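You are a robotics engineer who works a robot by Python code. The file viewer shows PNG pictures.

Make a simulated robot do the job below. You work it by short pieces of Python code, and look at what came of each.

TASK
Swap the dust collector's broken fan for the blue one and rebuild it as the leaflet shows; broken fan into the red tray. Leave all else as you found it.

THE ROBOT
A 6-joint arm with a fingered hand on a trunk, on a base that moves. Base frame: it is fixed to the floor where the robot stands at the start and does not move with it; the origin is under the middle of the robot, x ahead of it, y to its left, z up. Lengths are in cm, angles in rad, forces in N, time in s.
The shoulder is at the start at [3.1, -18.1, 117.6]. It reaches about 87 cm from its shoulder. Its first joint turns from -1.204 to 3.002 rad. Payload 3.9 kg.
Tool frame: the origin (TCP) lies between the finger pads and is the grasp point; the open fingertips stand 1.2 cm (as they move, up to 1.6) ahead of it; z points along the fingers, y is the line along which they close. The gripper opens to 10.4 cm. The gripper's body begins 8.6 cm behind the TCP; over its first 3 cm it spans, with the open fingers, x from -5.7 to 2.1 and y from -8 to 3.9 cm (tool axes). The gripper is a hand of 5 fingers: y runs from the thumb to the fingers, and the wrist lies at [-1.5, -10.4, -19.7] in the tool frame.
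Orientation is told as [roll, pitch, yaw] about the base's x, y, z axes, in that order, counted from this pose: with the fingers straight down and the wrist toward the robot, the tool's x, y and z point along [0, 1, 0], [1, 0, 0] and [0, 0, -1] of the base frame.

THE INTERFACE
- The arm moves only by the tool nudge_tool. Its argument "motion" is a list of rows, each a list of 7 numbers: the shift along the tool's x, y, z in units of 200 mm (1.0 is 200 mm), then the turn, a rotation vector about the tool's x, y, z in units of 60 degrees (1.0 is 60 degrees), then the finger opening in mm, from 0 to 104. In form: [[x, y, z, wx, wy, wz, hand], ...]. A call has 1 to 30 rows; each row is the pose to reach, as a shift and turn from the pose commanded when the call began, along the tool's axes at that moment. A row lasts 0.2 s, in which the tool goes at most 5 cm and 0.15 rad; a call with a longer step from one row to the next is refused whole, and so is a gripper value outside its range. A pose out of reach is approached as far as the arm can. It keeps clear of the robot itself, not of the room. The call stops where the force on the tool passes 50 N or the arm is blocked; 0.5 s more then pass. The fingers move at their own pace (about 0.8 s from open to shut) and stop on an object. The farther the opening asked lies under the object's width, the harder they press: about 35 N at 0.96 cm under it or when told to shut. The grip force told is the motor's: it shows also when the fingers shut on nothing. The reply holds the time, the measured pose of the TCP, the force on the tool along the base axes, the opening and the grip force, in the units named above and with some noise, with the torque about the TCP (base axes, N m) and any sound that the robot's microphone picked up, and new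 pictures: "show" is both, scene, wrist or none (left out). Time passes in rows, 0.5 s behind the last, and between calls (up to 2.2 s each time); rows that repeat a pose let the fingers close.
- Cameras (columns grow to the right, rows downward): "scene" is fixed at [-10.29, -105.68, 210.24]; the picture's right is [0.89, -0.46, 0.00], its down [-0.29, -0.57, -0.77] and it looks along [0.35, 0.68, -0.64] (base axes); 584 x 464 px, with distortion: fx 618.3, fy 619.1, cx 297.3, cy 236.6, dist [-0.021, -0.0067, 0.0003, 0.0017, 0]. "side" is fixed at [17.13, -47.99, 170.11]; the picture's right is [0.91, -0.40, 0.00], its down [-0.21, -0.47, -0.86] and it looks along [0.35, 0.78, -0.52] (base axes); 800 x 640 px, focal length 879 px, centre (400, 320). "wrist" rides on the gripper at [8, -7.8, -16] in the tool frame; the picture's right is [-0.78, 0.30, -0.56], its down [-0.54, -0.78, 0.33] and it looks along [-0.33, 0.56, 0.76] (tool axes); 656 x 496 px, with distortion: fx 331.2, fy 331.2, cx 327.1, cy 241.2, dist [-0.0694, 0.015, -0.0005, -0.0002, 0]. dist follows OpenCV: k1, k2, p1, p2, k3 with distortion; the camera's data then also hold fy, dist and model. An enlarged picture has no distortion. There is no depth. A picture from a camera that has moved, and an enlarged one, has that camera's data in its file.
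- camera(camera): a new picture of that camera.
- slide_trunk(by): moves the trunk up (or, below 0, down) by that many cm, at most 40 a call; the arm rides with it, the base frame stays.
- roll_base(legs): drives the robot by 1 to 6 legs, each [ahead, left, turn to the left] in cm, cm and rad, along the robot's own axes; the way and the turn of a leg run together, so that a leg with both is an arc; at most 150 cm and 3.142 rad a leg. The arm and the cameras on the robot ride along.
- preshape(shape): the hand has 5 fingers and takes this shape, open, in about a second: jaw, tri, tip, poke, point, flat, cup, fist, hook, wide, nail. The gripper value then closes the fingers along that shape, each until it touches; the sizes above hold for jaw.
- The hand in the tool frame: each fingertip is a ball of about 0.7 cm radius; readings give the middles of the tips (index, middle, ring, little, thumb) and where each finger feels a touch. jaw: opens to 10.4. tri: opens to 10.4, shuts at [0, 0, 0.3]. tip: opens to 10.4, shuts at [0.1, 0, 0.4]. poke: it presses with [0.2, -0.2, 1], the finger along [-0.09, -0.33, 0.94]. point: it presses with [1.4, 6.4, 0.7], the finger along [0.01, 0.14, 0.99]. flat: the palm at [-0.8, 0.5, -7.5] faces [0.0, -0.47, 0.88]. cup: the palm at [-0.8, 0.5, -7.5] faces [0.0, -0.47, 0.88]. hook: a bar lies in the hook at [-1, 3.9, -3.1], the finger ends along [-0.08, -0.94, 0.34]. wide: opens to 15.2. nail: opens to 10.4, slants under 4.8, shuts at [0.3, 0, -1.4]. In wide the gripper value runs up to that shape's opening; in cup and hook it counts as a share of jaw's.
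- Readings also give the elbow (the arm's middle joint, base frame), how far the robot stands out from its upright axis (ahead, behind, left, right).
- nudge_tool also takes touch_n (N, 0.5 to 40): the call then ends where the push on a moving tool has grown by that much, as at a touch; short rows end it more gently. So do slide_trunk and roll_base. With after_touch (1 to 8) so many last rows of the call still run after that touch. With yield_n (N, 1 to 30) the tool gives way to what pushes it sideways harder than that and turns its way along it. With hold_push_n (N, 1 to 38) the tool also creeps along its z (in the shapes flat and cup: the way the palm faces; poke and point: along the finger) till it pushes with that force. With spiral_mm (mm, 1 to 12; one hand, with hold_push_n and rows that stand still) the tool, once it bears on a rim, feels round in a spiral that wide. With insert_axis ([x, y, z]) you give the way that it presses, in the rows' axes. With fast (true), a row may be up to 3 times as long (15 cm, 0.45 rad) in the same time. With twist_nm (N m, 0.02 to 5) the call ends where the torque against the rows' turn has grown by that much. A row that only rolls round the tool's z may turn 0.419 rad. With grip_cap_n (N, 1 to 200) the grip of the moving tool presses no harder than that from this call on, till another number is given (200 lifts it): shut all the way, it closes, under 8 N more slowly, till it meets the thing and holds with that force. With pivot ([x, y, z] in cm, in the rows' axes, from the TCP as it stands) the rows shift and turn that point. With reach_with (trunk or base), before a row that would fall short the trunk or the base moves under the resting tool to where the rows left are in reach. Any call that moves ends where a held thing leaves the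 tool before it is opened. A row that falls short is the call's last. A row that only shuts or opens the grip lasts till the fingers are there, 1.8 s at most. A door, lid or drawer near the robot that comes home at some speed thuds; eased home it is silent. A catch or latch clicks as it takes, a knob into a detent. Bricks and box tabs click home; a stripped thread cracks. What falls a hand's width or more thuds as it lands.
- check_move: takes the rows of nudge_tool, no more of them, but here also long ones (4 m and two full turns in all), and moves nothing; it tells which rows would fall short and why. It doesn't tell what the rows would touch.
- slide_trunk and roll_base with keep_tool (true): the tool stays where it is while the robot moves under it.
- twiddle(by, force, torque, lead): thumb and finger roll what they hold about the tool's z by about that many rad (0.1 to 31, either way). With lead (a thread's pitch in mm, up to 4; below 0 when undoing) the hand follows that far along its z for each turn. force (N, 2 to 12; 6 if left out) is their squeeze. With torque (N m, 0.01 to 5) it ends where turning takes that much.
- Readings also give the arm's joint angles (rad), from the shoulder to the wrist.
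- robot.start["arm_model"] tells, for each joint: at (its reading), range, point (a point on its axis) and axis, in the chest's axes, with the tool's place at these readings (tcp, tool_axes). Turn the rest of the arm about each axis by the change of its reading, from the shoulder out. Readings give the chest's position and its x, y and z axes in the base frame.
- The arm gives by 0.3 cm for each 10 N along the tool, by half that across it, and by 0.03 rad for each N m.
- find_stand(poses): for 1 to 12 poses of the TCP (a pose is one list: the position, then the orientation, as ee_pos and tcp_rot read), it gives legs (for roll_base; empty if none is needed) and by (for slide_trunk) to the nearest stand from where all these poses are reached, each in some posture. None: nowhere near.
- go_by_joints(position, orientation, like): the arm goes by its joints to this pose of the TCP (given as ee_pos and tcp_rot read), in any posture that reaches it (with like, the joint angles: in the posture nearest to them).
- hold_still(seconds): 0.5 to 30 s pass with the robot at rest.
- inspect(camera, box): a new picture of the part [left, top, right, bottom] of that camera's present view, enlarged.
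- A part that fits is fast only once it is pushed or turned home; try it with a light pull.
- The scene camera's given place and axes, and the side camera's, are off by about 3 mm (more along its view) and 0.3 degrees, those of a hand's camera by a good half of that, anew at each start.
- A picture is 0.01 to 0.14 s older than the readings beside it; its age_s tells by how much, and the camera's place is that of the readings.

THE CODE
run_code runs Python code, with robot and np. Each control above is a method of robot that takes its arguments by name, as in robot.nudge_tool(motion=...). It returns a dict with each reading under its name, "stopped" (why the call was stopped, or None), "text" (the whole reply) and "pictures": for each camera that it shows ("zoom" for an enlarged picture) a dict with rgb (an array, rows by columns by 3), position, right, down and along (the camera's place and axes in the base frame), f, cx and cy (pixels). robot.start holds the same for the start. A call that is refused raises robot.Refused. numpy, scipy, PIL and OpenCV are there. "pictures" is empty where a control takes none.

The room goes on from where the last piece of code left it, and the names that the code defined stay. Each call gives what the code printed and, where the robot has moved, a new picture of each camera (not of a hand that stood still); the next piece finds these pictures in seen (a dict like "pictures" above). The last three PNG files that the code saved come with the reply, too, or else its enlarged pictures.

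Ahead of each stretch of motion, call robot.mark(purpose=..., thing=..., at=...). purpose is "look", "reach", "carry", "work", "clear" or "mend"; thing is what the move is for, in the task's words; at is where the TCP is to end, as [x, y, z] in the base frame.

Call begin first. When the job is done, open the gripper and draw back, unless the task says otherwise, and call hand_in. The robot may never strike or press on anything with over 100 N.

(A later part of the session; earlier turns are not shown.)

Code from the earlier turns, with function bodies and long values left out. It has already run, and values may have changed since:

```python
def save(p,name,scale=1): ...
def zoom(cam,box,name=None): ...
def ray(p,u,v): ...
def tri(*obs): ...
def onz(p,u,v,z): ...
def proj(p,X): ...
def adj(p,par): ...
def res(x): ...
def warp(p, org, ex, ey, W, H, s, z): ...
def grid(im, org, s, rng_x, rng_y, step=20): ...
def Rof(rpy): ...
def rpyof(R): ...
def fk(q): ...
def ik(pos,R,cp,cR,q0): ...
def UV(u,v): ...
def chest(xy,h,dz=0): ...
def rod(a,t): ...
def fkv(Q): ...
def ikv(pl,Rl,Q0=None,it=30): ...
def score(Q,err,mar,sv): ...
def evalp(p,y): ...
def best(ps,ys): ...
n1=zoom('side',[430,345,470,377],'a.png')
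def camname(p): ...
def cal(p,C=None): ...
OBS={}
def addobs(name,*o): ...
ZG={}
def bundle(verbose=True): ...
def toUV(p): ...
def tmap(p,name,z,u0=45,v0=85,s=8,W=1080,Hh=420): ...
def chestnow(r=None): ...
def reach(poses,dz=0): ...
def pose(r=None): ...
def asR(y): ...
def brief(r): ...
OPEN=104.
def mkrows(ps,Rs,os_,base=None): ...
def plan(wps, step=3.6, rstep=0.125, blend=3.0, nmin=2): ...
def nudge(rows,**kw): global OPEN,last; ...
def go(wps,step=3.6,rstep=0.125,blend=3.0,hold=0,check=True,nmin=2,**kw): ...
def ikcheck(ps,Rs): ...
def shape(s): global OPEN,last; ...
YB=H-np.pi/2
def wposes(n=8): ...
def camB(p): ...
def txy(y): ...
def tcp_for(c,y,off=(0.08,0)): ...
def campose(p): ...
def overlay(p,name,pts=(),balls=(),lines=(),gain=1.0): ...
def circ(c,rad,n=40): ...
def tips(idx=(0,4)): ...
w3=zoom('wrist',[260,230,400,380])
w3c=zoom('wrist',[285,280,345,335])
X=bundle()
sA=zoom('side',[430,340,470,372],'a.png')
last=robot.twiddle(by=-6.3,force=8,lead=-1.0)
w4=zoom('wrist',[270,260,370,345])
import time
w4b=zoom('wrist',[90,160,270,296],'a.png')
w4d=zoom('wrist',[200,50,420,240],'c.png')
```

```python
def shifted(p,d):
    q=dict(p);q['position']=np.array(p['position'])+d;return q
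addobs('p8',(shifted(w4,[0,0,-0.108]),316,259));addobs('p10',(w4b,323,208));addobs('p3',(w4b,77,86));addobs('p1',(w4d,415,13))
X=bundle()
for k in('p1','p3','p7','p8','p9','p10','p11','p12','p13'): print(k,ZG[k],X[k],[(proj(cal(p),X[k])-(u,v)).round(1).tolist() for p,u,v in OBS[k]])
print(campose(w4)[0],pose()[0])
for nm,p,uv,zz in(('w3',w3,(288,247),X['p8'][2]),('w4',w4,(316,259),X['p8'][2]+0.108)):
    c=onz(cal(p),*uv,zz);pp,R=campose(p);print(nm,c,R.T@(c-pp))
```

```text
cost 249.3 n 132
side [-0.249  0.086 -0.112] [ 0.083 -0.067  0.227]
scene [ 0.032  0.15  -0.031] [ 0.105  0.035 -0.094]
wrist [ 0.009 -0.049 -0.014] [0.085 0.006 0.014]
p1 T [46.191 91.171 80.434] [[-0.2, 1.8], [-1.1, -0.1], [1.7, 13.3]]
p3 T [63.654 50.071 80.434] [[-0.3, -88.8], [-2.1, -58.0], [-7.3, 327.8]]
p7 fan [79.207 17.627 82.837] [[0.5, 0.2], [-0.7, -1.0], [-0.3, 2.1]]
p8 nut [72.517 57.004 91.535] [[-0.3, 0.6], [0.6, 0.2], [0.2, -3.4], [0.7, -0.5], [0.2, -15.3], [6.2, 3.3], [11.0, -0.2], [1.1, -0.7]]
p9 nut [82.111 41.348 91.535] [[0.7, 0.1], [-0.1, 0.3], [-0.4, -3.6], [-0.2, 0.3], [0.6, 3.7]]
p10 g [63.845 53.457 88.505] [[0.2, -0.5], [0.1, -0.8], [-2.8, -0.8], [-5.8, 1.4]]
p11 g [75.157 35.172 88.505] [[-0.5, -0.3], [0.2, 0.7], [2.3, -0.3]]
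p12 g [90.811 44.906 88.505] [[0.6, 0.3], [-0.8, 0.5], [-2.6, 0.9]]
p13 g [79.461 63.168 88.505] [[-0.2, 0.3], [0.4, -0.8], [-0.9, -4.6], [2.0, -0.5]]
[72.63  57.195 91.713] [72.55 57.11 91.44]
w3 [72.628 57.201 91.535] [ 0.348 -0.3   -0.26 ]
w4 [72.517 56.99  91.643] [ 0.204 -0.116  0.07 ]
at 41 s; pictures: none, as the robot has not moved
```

```python
OBS['p3'].pop()
X=bundle()
for k in('p1','p3','p7','p8','p9','p10','p11','p12','p13'): print(k,ZG[k],X[k],[(proj(cal(p),X[k])-(u,v)).round(1).tolist() for p,u,v in OBS[k]])
for nm,p,uv,zz in(('w3',w3,(288,247),X['p8'][2]),('w4',w4,(316,259),X['p8'][2]+0.108)):
    c=onz(cal(p),*uv,zz);pp,R=campose(p);print(nm,c,R.T@(c-pp),pp,rpyof(R))
print(last['text'])
print(campose(seen['wrist'])[0],campose(w4d)[0],campose(zoom('wrist',[0,0,100,100]))[0])
s4=zoom('side',[420,325,490,381]);overlay(s4,'a.png',balls=tips(),gain=1.5)
```

```text
cost 14.1 n 130
side [-0.201  0.116 -0.16 ] [ 0.022 -0.191  0.187]
scene [ 0.061  0.206 -0.088] [ 0.118  0.077 -0.155]
wrist [ 0.018 -0.056 -0.039] [0.076 0.001 0.053]
p1 T [46.041 90.18  81.208] [[0.2, -0.1], [-0.6, -1.0], [-1.9, 0.8]]
p3 T [59.981 42.112 81.208] [[-0.1, 0.3], [0.2, -0.5]]
p7 fan [79.198 17.573 82.765] [[0.5, 0.0], [-0.4, -0.5], [-0.1, 3.0]]
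p8 nut [72.547 56.999 91.484] [[-0.5, 0.6], [0.3, 0.5], [0.4, -3.0], [-0.1, -0.5], [1.1, -13.7], [2.6, 2.8], [9.3, -0.4], [0.4, 4.7]]
p9 nut [82.132 41.306 91.484] [[0.7, -0.0], [0.1, 0.5], [-0.1, -1.7], [-0.3, -0.2], [0.8, 3.8]]
p10 g [63.87  53.468 88.449] [[0.1, -0.6], [-0.1, -0.5], [-2.9, -0.9], [-5.5, 3.9]]
p11 g [75.181 35.156 88.449] [[-0.5, -0.8], [0.4, 0.8], [2.0, 0.7]]
p12 g [90.838 44.863 88.449] [[0.5, 0.2], [-0.6, 0.6], [-2.3, 0.9]]
p13 g [79.494 63.152 88.449] [[-0.3, 0.6], [0.2, -0.5], [-0.5, -4.0], [1.2, -1.2]]
w3 [72.636 57.167 91.484] [ 0.338 -0.267 -0.21 ] [72.49  56.762 91.274] [-0.003  0.004 -1.013]
w4 [72.509 57.024 91.592] [ 0.194 -0.082  0.121] [72.63  57.195 91.713] [-0.001 -0.004  2.127]
t: 40.8
ee_pos: [72.55, 57.11, 91.44]
tcp_rot: [0.001, -0.002, 2.129]
wrist_force: [0.8, 0.2, 0.2]
mean force: [0.16, 0.08, 0.24]
wrist_torque: [0.03, 0.02, 0.01]
opening: 3.56
grip_force: 0.1
shape: tip
fingertips: [[0.02, 2.59, 0.56], [-0.91, -0.43, -4.7], [-2.43, -0.78, -5.57], [-3.58, -0.77, -6.22], [0.02, -2.57, 0.27]]
joint angles: [0.698, 0.543, 0.0, 1.004, 1.075, -1.822, -1.592]
elbow: [48.14, 43.21, 112.1]
trunk travel left (down, up): [-42.3, 3.4]
robot x, y, heading: [8.98, 57.17, 0.672]
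stands out: [55.9, 30.4, 28.4, 55.4]
chest position: [7.41, 55.11, 131.97]
chest axes: [[0.7809, 0.6246, -0.0052], [-0.6246, 0.7809, 0.0034], [0.0062, 0.0006, 1.0]]
fingers rolled: -6.283
strokes: 3
[72.63  57.195 91.713] [72.63  57.195 91.713] [72.63  57.195 91.713]
at 41 s; pictures: a.png
```

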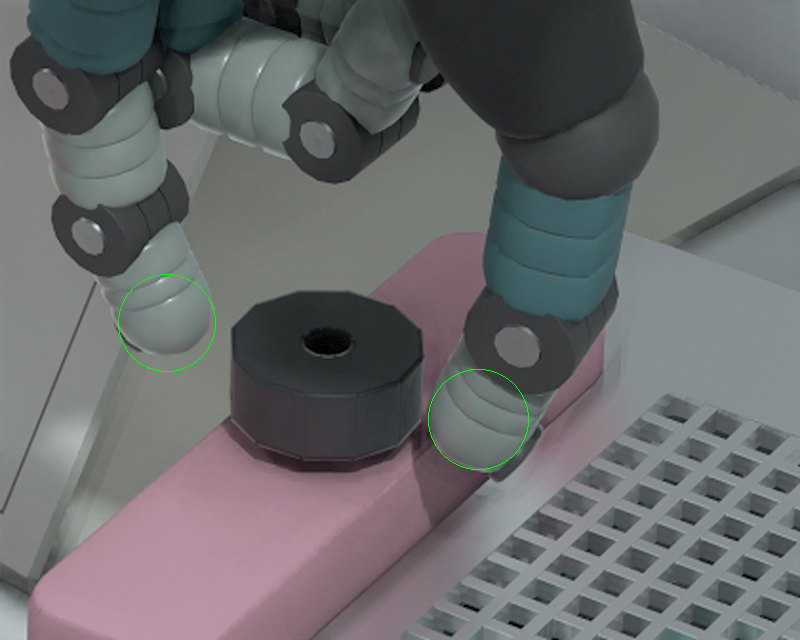

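```python
robot.mark(purpose='work',thing='left black nut',at=[72.55,57.0,92.1])
t0=time.time()
last=robot.twiddle(by=-31,force=8,lead=-1.0);brief(last);print(last['fingertips'],time.time()-t0)
sB=zoom('side',[425,330,475,370],'a.png')
w5=zoom('wrist',[270,260,370,345]);overlay(w5,'b.png',gain=2.0)
```

```text
t 108.0 pos [72.53, 57.15, 91.85] rot [-0.004, -0.016, 2.132] F [-1.7, 0.7, 0.3] T [0.01, 0.01, 0.01] open 3.12 grip 0.0 stopped None
   | mean force: [0.08, -0.32, -0.09]
   | fingers rolled: -12.566
   | strokes: 5
[[0.11, 2.27, 0.42], [-0.81, -0.37, -4.75], [-2.43, -0.78, -5.57], [-3.73, -0.87, -6.24], [-0.02, -2.42, 0.32]] 54.31986045837402
at 108 s; pictures: scene, wrist, side, a.png, b.png
```

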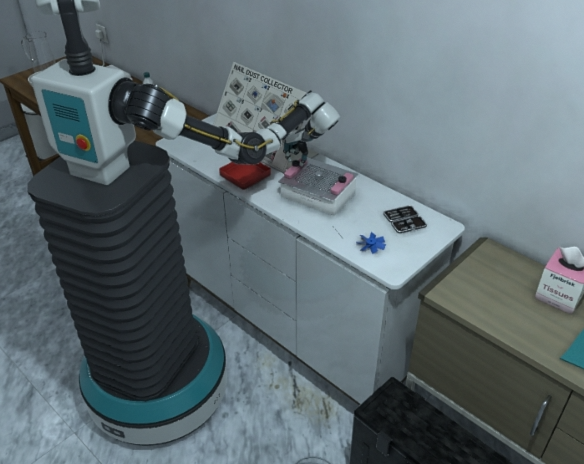

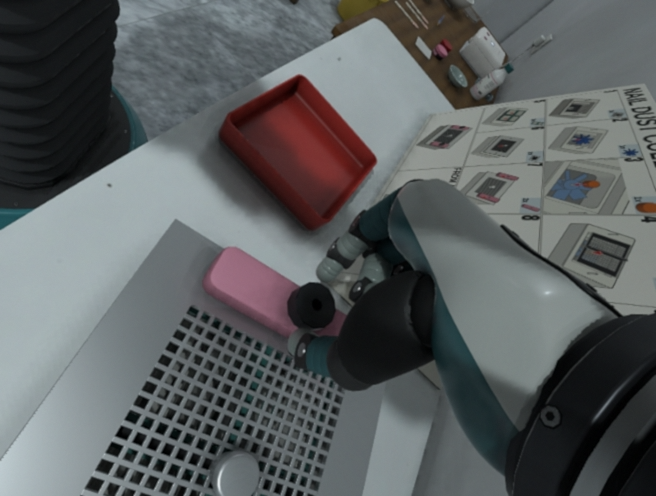

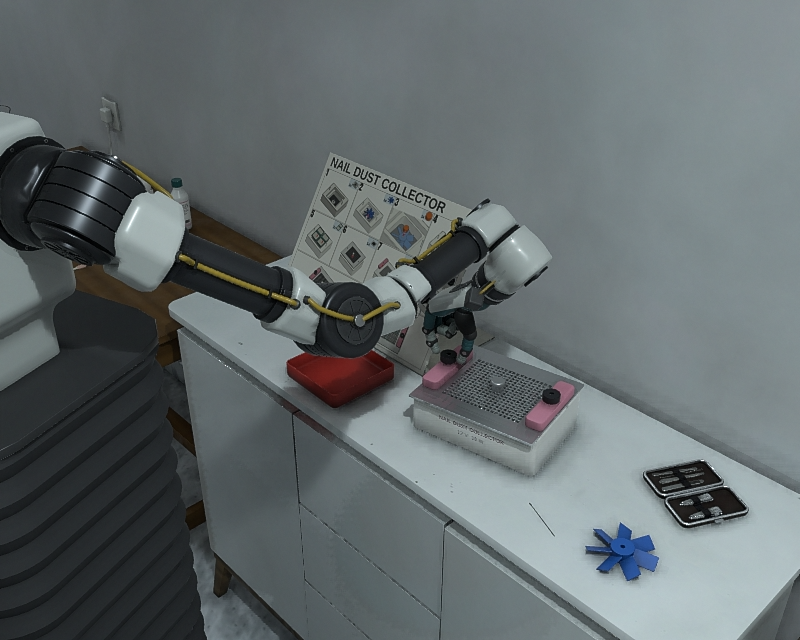

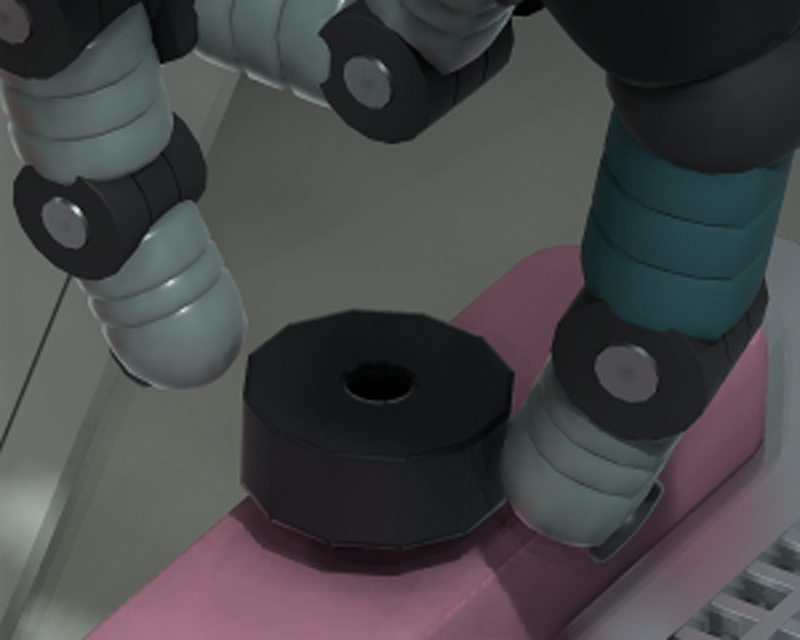

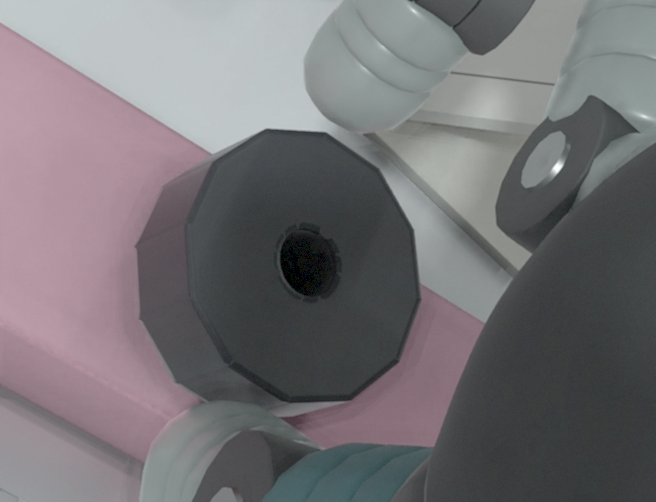

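```python
robot.mark(purpose='work',thing='left black nut',at=[72.55,57.0,92.1])
last=robot.twiddle(by=-31,force=8,lead=-1.0);brief(last);print(last['fingertips'])
sB=zoom('side',[425,330,475,370],'a.png')
w5=zoom('wrist',[270,260,370,345]);overlay(w5,'b.png',gain=2.0)
```

```text
t 157.9 pos [72.61, 56.94, 93.25] rot [-0.006, -0.025, 2.125] F [-0.1, 0.9, -0.2] T [0.02, 0.01, 0.01] open 1.59 grip 7.9 stopped it has come off its thread and is still held
   | touch: [[-0.11, 1.38, 1.14], -, -, -, [-0.21, -1.47, 0.99]]
   | fingers rolled: -9.425
   | strokes: 4
   | stopped: it has come off its thread and is still held
[[0.17, 1.32, 0.25], [-0.82, -0.22, -5.8], [-2.56, -0.36, -6.51], [-3.66, -0.62, -6.99], [-0.02, -1.22, 0.21]]
at 158 s; pictures: scene, wrist, side, a.png, b.png
```

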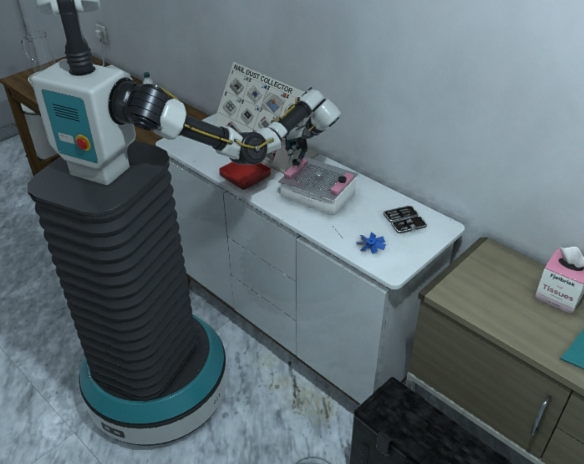

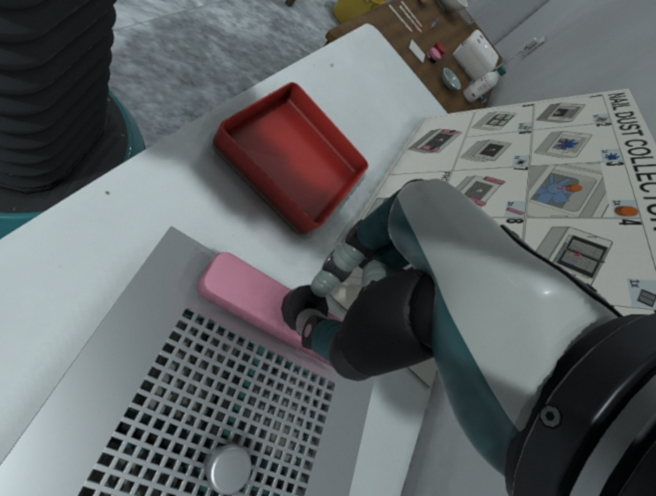

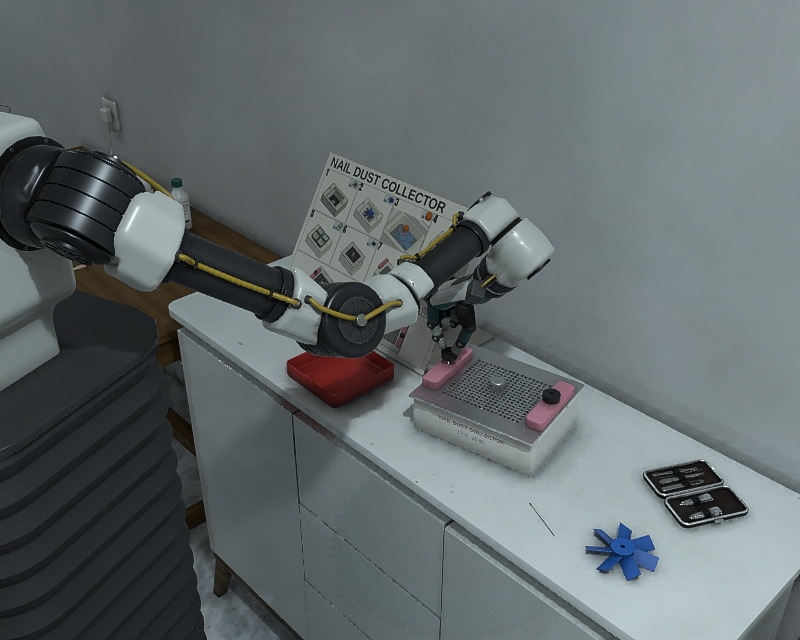

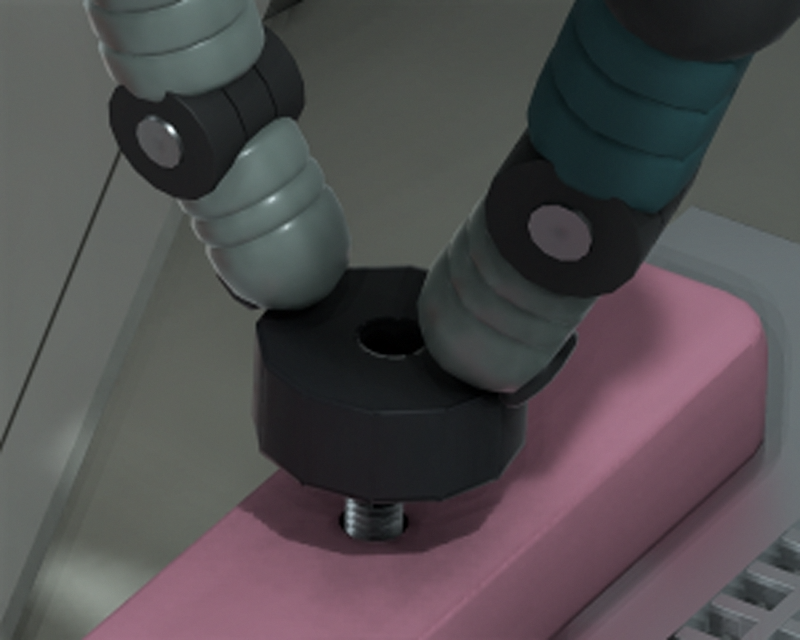

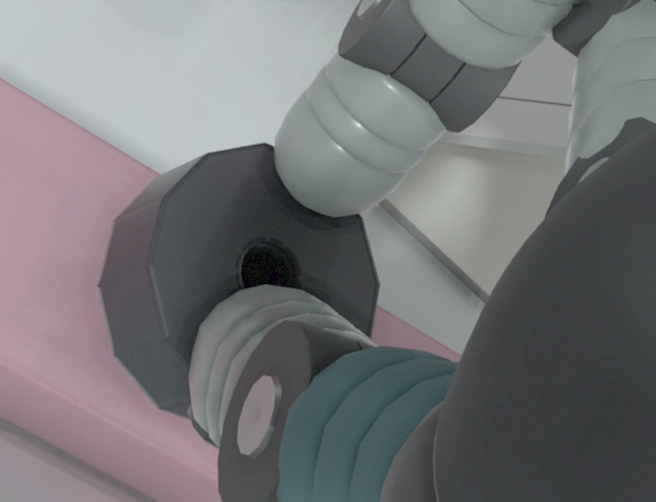

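```python
sB=zoom('side',[435,340,465,364]);overlay(sB,'a.png',gain=2.0)
sC=zoom('scene',[283,150,309,171]);overlay(sC,'b.png',gain=2.0)
print(campose(w5)[0],rpyof(campose(w5)[1]))
```

```text
[72.817 56.966 93.336] [-0.008 -0.024  2.125]
at 158 s; pictures: a.png, b.png
```

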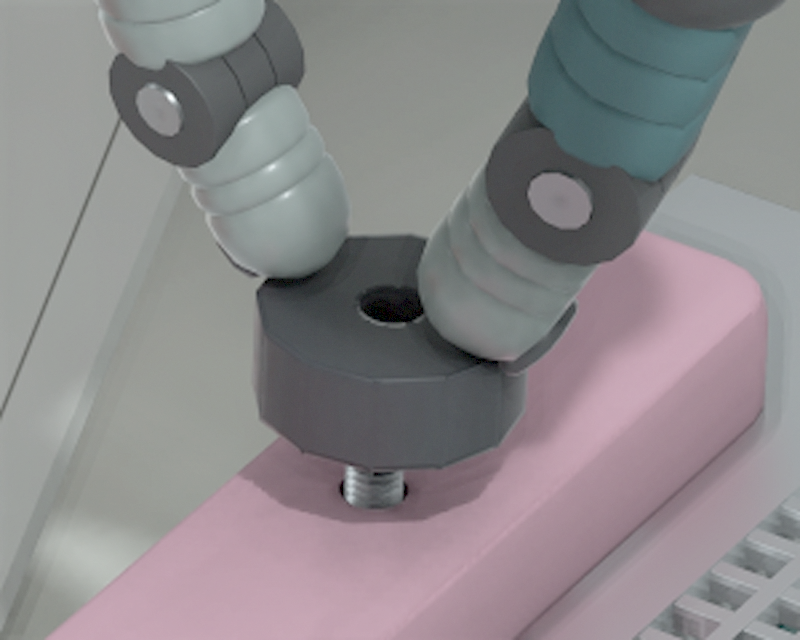

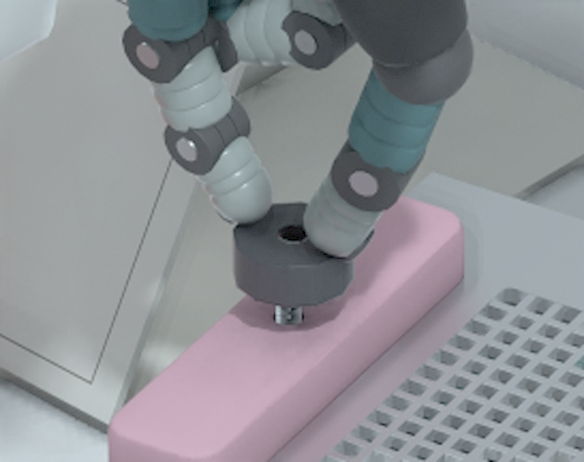

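```python
def plan(wps,step=3.6,rstep=0.125,blend=3.0,nmin=2):
    p0,_=pose();K=[np.r_[p0,last['tcp_rot'],OPEN]]
    for p,y,o in wps:
        e=K[-1][3:6] if y is None else ([0,0,y] if np.isscalar(y) else y)
        K.append(np.r_[p,e,K[-1][6] if o is None else o])
    K=np.array(K)
    def L(a,b): return max(np.linalg.norm(a[:3]-b[:3]),np.linalg.norm(a[3:6]-b[3:6])*step/rstep,1e-6)
    pts=[K[0]]
    for i in range(1,len(K)-1):
        la,lb=L(K[i-1],K[i]),L(K[i],K[i+1])
        a=K[i]+(K[i-1]-K[i])*min(blend/la,0.5);b=K[i]+(K[i+1]-K[i])*min(blend/lb,0.5)
        for t in np.linspace(0,1,9): pts.append((1-t)**2*a+2*t*(1-t)*K[i]+t*t*b)
    pts.append(K[-1]);pts=np.array(pts)
    s=np.r_[0,np.cumsum([L(a,b) for a,b in zip(pts[:-1],pts[1:])])]
    n=max(nmin,int(np.ceil(s[-1]/step+1.4)))
    w=np.minimum(1,np.minimum(np.arange(n)+0.8,n-np.arange(n)-0.4)/2.0);ss=np.cumsum(w)/w.sum()*s[-1]
    Q=np.array([np.interp(ss,s,pts[:,k]) for k in range(7)]).T
    return Q[:,:3],[Rof(e) for e in Q[:,3:6]],Q[:,6]
def down(d,touch=2.0,rowcm=0.3,**kw):
    # straight down by up to d cm (up if d<0), ending at a touch
    p0,Rc=pose();n=max(1,int(np.ceil(abs(d)/rowcm)))
    rows=mkrows([p0-[0,0,d*(i+1)/n] for i in range(n)],[Rc]*n,[OPEN]*n)
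    return nudge(rows,touch_n=touch,**kw)
ZT=81.2
PNL=UV(3.2,12.8);OPEN=0.
robot.mark(purpose='carry',thing='left black nut',at=[*PNL,83.3])
p0=pose()[0]
go([(p0+[0,0,1.6],None,None),([*PNL,93.0],-0.95,None),([*PNL,84.6],None,None)],step=3.0,rstep=0.14,blend=2.5,grip_cap_n=8)
print(last['fingertips'])
sB=zoom('side',[370,410,440,466],'a.png')
```

```text
t 164.4 pos [60.81, 49.72, 84.61] rot [0.002, -0.001, -0.945] F [-0.4, 0.3, 0.3] T [0.02, -0.01, 0.02] open 1.63 grip 4.5 stopped None
   | touch: [[-0.09, 1.31, 1.05], -, -, -, [-0.15, -1.42, 1.1]]
   | joints allow a turn about the tool's z of: [0.524, -3.665]
[[0.12, 1.29, 0.29], [-0.85, -0.33, -5.58], [-2.49, -0.59, -6.4], [-3.75, -0.54, -6.86], [-0.05, -1.21, 0.12]]
at 164 s; pictures: scene, wrist, side, a.png
```

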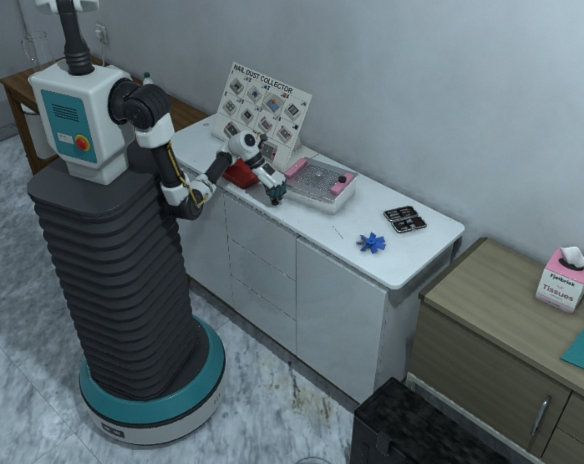

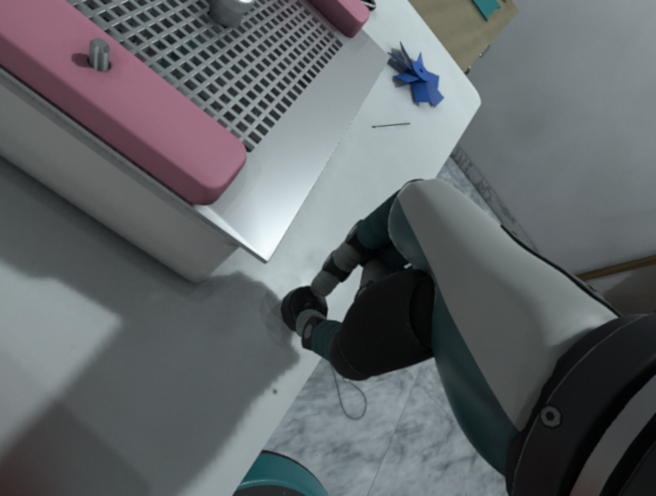

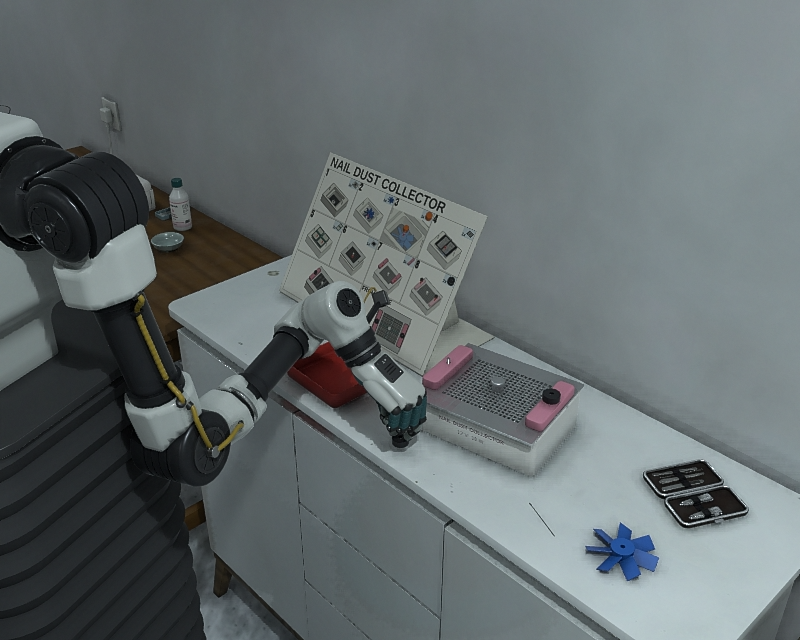

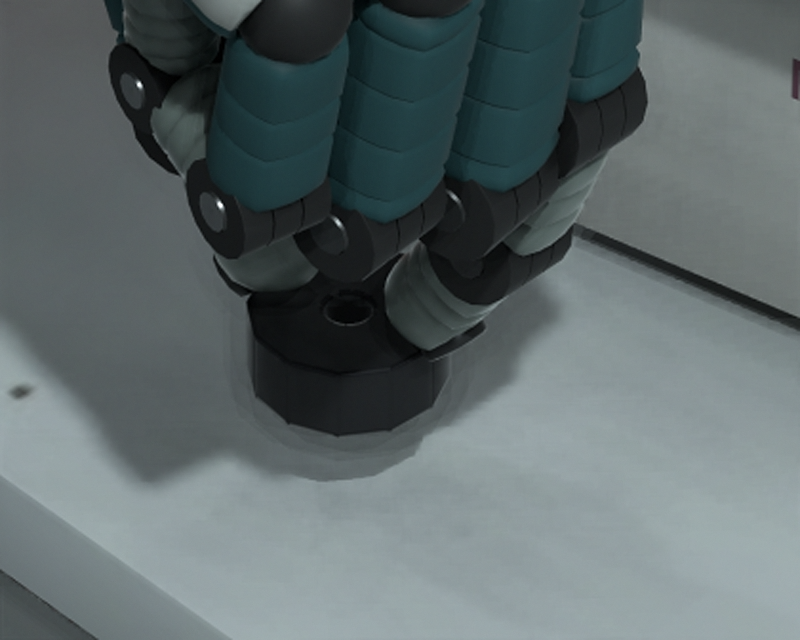

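```python
w6=zoom('wrist',[50,15,150,91],'a.png');s6=zoom('side',[415,340,480,392],'b.png');w6b=zoom('wrist',[150,120,350,300],'c.png')
down(2.2,touch=2.0,rowcm=0.25);print(last['elbow'])
```

```text
t 166.3 pos [60.84, 49.59, 83.36] rot [0.003, -0.001, -0.945] F [-0.1, 0.6, 2.4] T [0.0, 0.0, 0.02] open 1.41 grip 5.5 stopped stopped in row 7: the force on the tool changed by as much as was asked; the commanded pose now lies on the row's line, as far along as the tool got
   | touch: [[-0.06, 1.28, 1.07], -, -, -, [-0.11, -1.51, 1.12]]
   | joints allow a turn about the tool's z of: [0.524, -3.665]
   | stopped in row 7: the force on the tool changed by as much as was asked; the commanded pose now lies on the row's line, as far along as the tool got
[26.76, 42.67, 99.26]
at 166 s; pictures: scene, wrist, side, a.png, b.png, c.png
```

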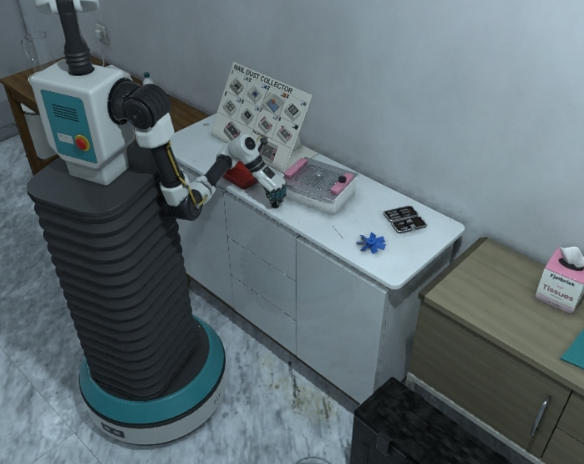

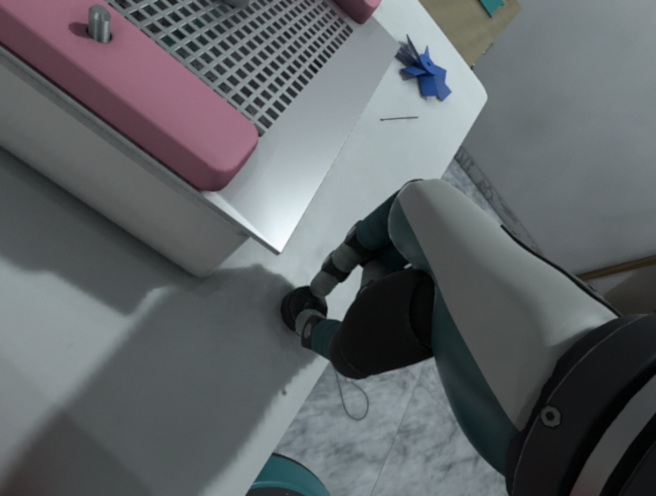

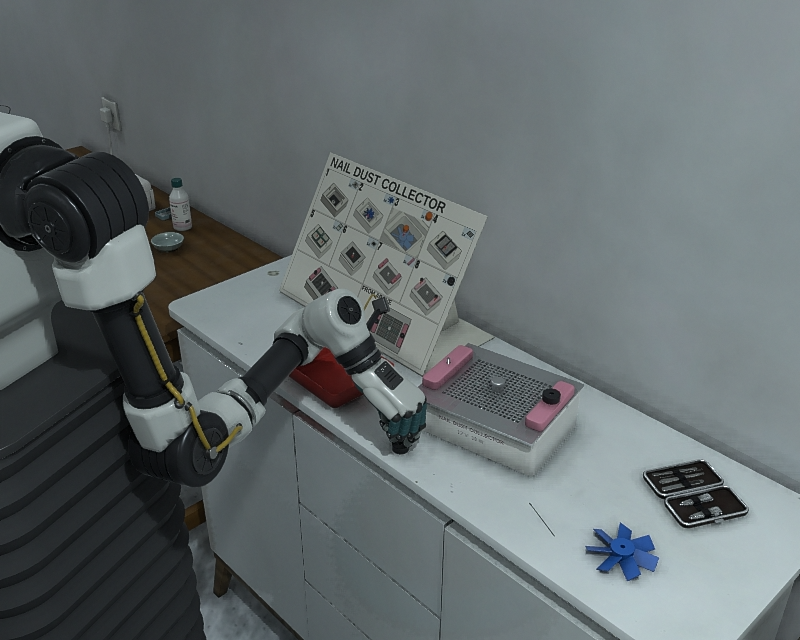

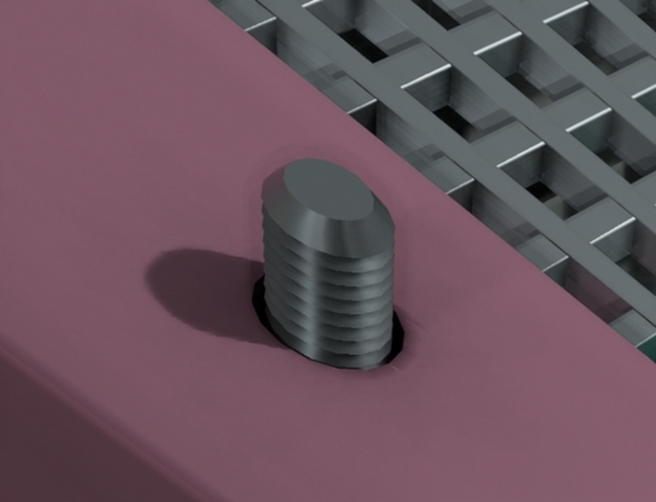

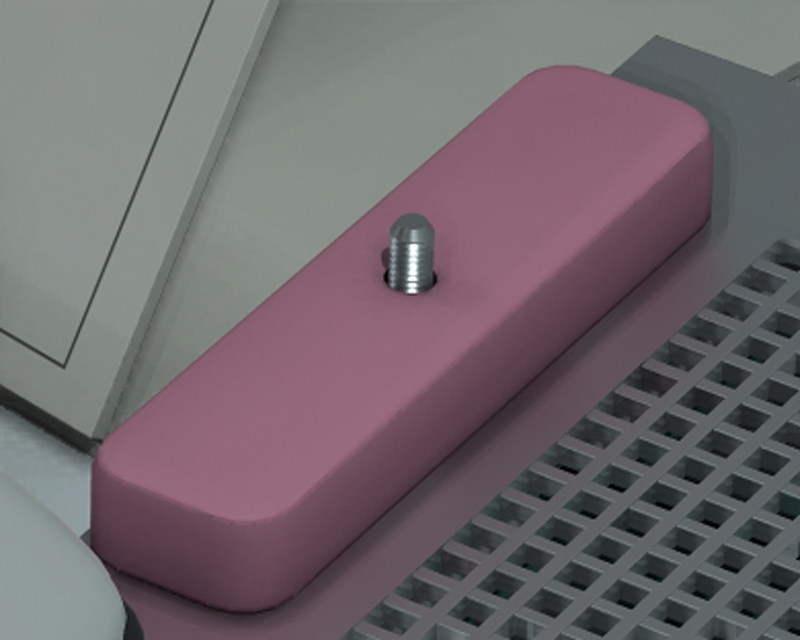

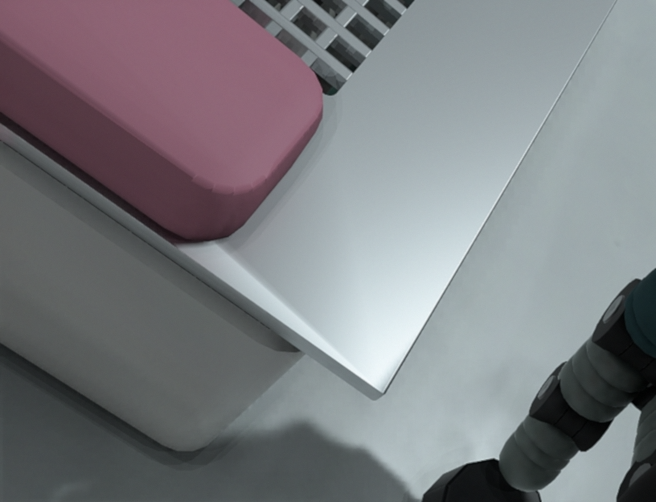

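```python
def release(o,n=2):
    return nudge([[0,0,0,0,0,0,o]]*n)
robot.mark(purpose='clear',thing='left black nut',at=[*PNL,88])
release(42,1)
NR=X['p9'].copy()
tg=tcp_for([NR[0],NR[1],91.45],YB,(0.03,0))
robot.mark(purpose='reach',thing='right black nut',at=tg.tolist())
p0=pose()[0]
go([([p0[0],p0[1],95],None,None),([tg[0],tg[1],95.5],YB,None),(tg,None,40)],blend=3.0,hold=1)
print(tg,last['fingertips'])
w7=zoom('wrist',[270,255,370,345]);overlay(w7,'a.png',pts=[NR],balls=tips(),gain=1.8)
s7=zoom('side',[520,365,585,417]);overlay(s7,'b.png',pts=[NR],balls=tips(),gain=1.5)
s7b=zoom('side',[375,425,425,465],'c.png')
```

```text
t 167.5 pos [60.88, 49.71, 83.38] rot [0.002, -0.001, -0.945] F [-0.8, -0.6, 1.3] T [0.0, 0.01, 0.01] open 4.09 grip 0.0 stopped None
   | mean force: [-0.34, 0.02, 0.85]
   | joints allow a turn about the tool's z of: [0.524, -3.665]
reach scores [0.284 0.196 0.099 0.017 0.026 0.065 0.119 0.186 0.265 0.37  0.443 0.435]
Traceback (most recent call last):
  File "code34", line 10, in <module>
    go([([p0[0],p0[1],95],None,None),([tg[0],tg[1],95.5],YB,None),(tg,None,40)],blend=3.0,hold=1)
    ~~^^^^^^^^^^^^^^^^^^^^^^^^^^^^^^^^^^^^^^^^^^^^^^^^^^^^^^^^^^^^^^^^^^^^^^^^^^^^^^^^^^^^^^^^^^^
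  File "code19", line 43, in go
    if sc.min()<0.02: print('reach scores',sc);raise RuntimeError('reach')
                                               ^^^^^^^^^^^^^^^^^^^^^^^^^^^
RuntimeError: reach
at 168 s; pictures: scene, wrist, side
```

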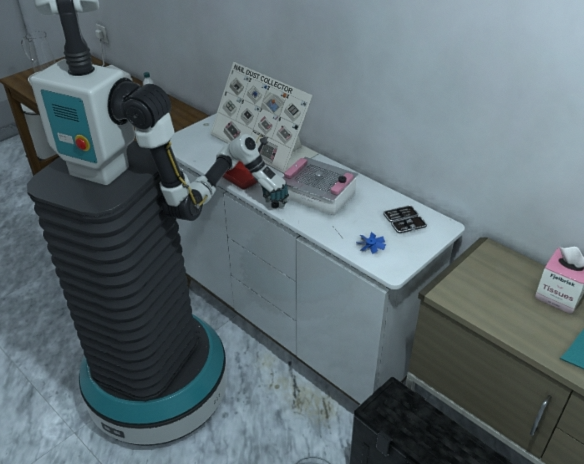

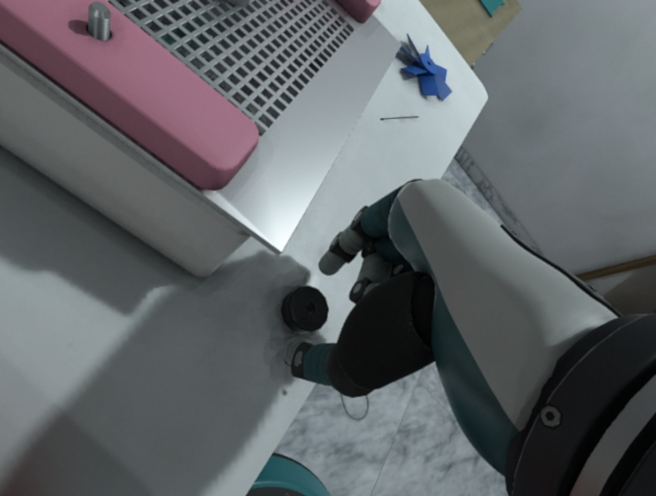

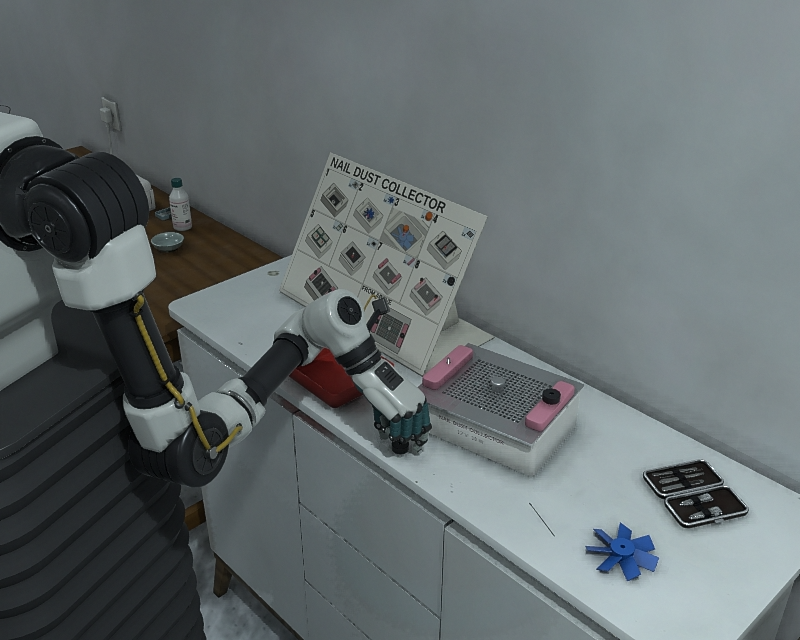

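```python
w8=zoom('wrist',[270,270,350,340]);overlay(w8,'c.png',gain=1.8)
p0=pose()[0]
go([([p0[0],p0[1],87],None,None),([68.0,39.0,94],None,None),([tg[0],tg[1],95.5],YB,None),(tg,None,40)],blend=3.0,hold=1)
print(tg,last['fingertips'])
w7=zoom('wrist',[270,255,370,345]);overlay(w7,'a.png',pts=[NR],balls=tips(),gain=1.8)
s7=zoom('side',[520,365,585,417]);overlay(s7,'b.png',pts=[NR],balls=tips(),gain=1.5)
```

```text
t 170.9 pos [82.22, 41.17, 91.64] rot [-0.003, 0.0, -1.018] F [-0.5, -0.4, 0.1] T [-0.02, 0.03, -0.01] open 4.02 grip 0.1 stopped None
   | joints allow a turn about the tool's z of: [0.524, -2.269]
[82.106 41.29  91.45 ] [[0.08, 2.82, 0.4], [-0.84, -0.46, -4.78], [-2.5, -0.72, -5.45], [-3.54, -0.81, -6.15], [-0.08, -2.87, 0.26]]
at 171 s; pictures: scene, wrist, side, c.png, a.png, b.png
```

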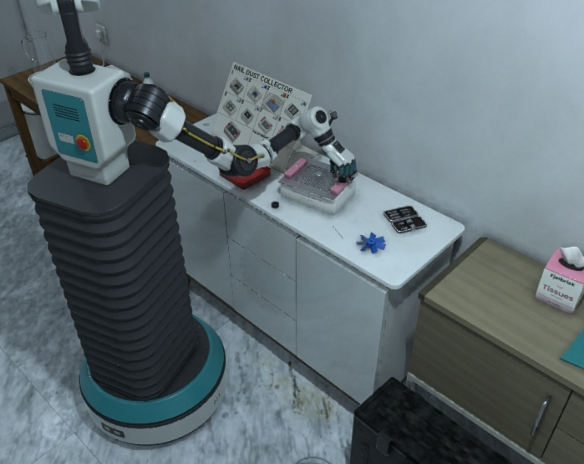

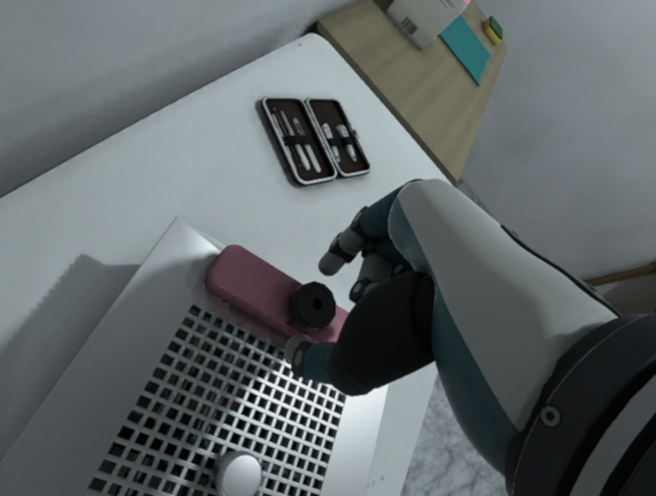

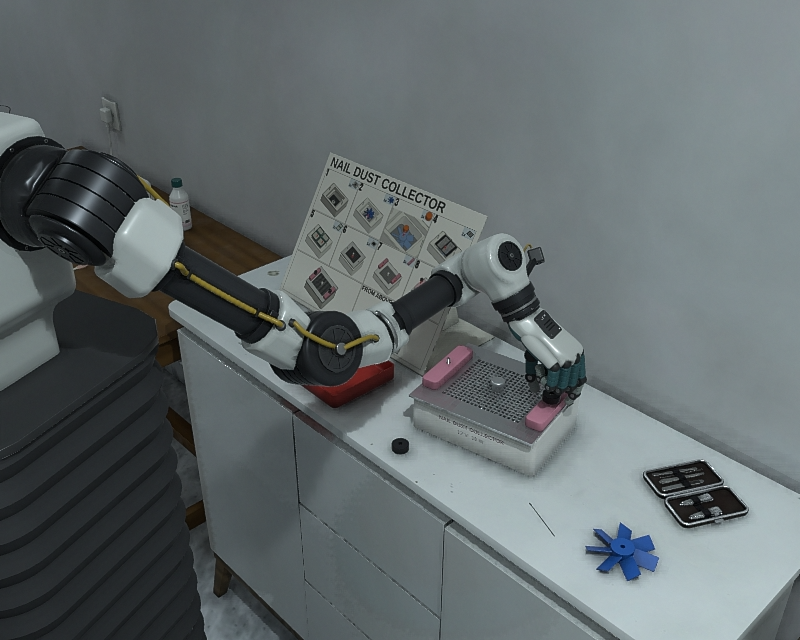

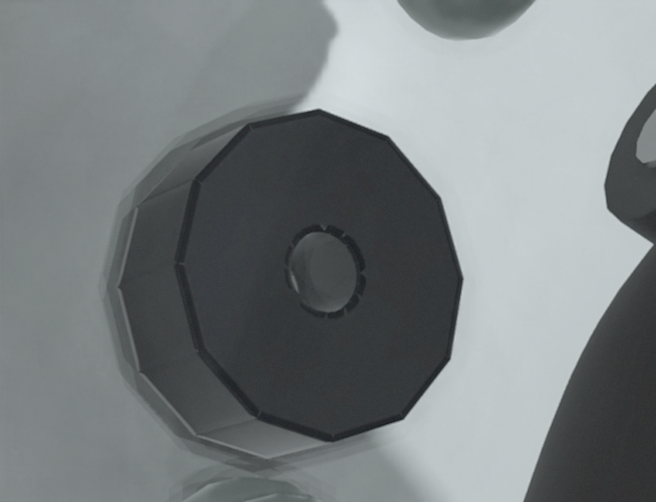

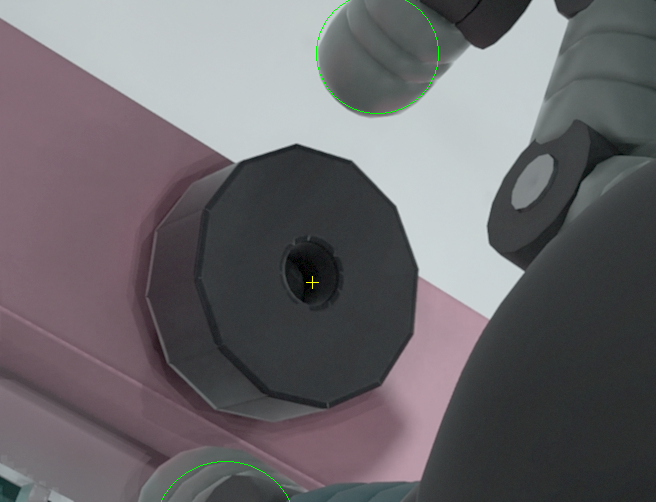

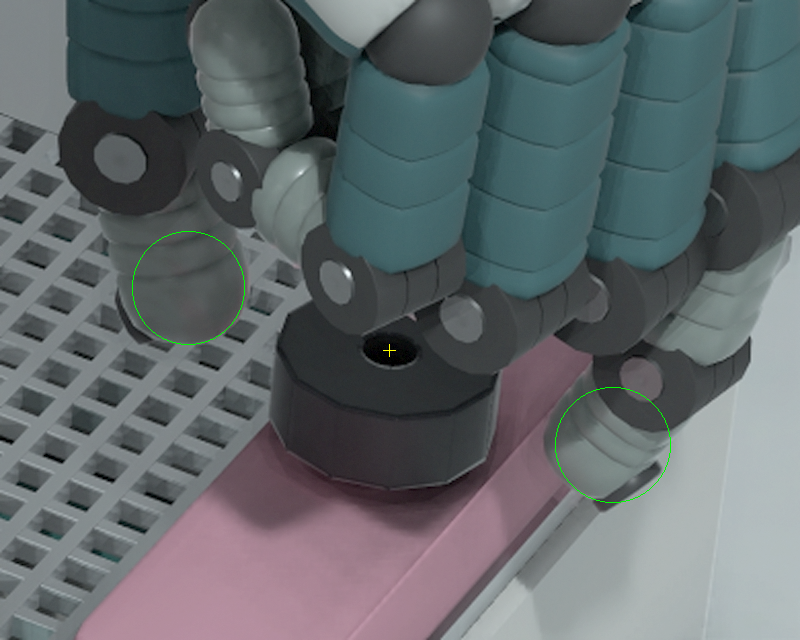

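```python
robot.mark(purpose='work',thing='right black nut',at=[82.15,41.25,91.5])
nudge([[0,-0.04/20,0.15/20,0,0,0,20]]*2,grip_cap_n=10)
last=robot.twiddle(by=-31,force=11,lead=-0.3);brief(last);print(last['fingertips'])
s7=zoom('side',[520,365,585,417]);overlay(s7,'a.png',pts=[NR],balls=tips(),gain=1.5)
w7b=zoom('wrist',[270,255,370,345]);overlay(w7b,'b.png',pts=[NR],balls=tips(),gain=1.8)
```

```text
t 171.8 pos [82.13, 41.24, 91.57] rot [-0.003, 0.0, -1.018] F [-0.2, -2.4, -0.5] T [-0.02, 0.03, -0.01] open 2.29 grip 7.0 stopped None
   | touch: [[0.11, 1.41, 0.48], -, -, -, [0.07, -1.4, 0.35]]
   | joints allow a turn about the tool's z of: [0.524, -2.269]
t 242.6 pos [82.11, 41.25, 91.57] rot [-0.005, 0.004, 0.9] F [0.0, 0.8, 0.2] T [-0.01, -0.01, -0.01] open 3.29 grip 0.0 stopped None
   | mean force: [-0.66, 0.33, -0.31]
   | fingers rolled: -10.297
   | strokes: 7
[[0.04, 2.34, 0.45], [-0.84, -0.46, -4.78], [-2.5, -0.72, -5.45], [-3.54, -0.81, -6.15], [-0.05, -2.38, 0.31]]
at 243 s; pictures: scene, wrist, side, a.png, b.png
```

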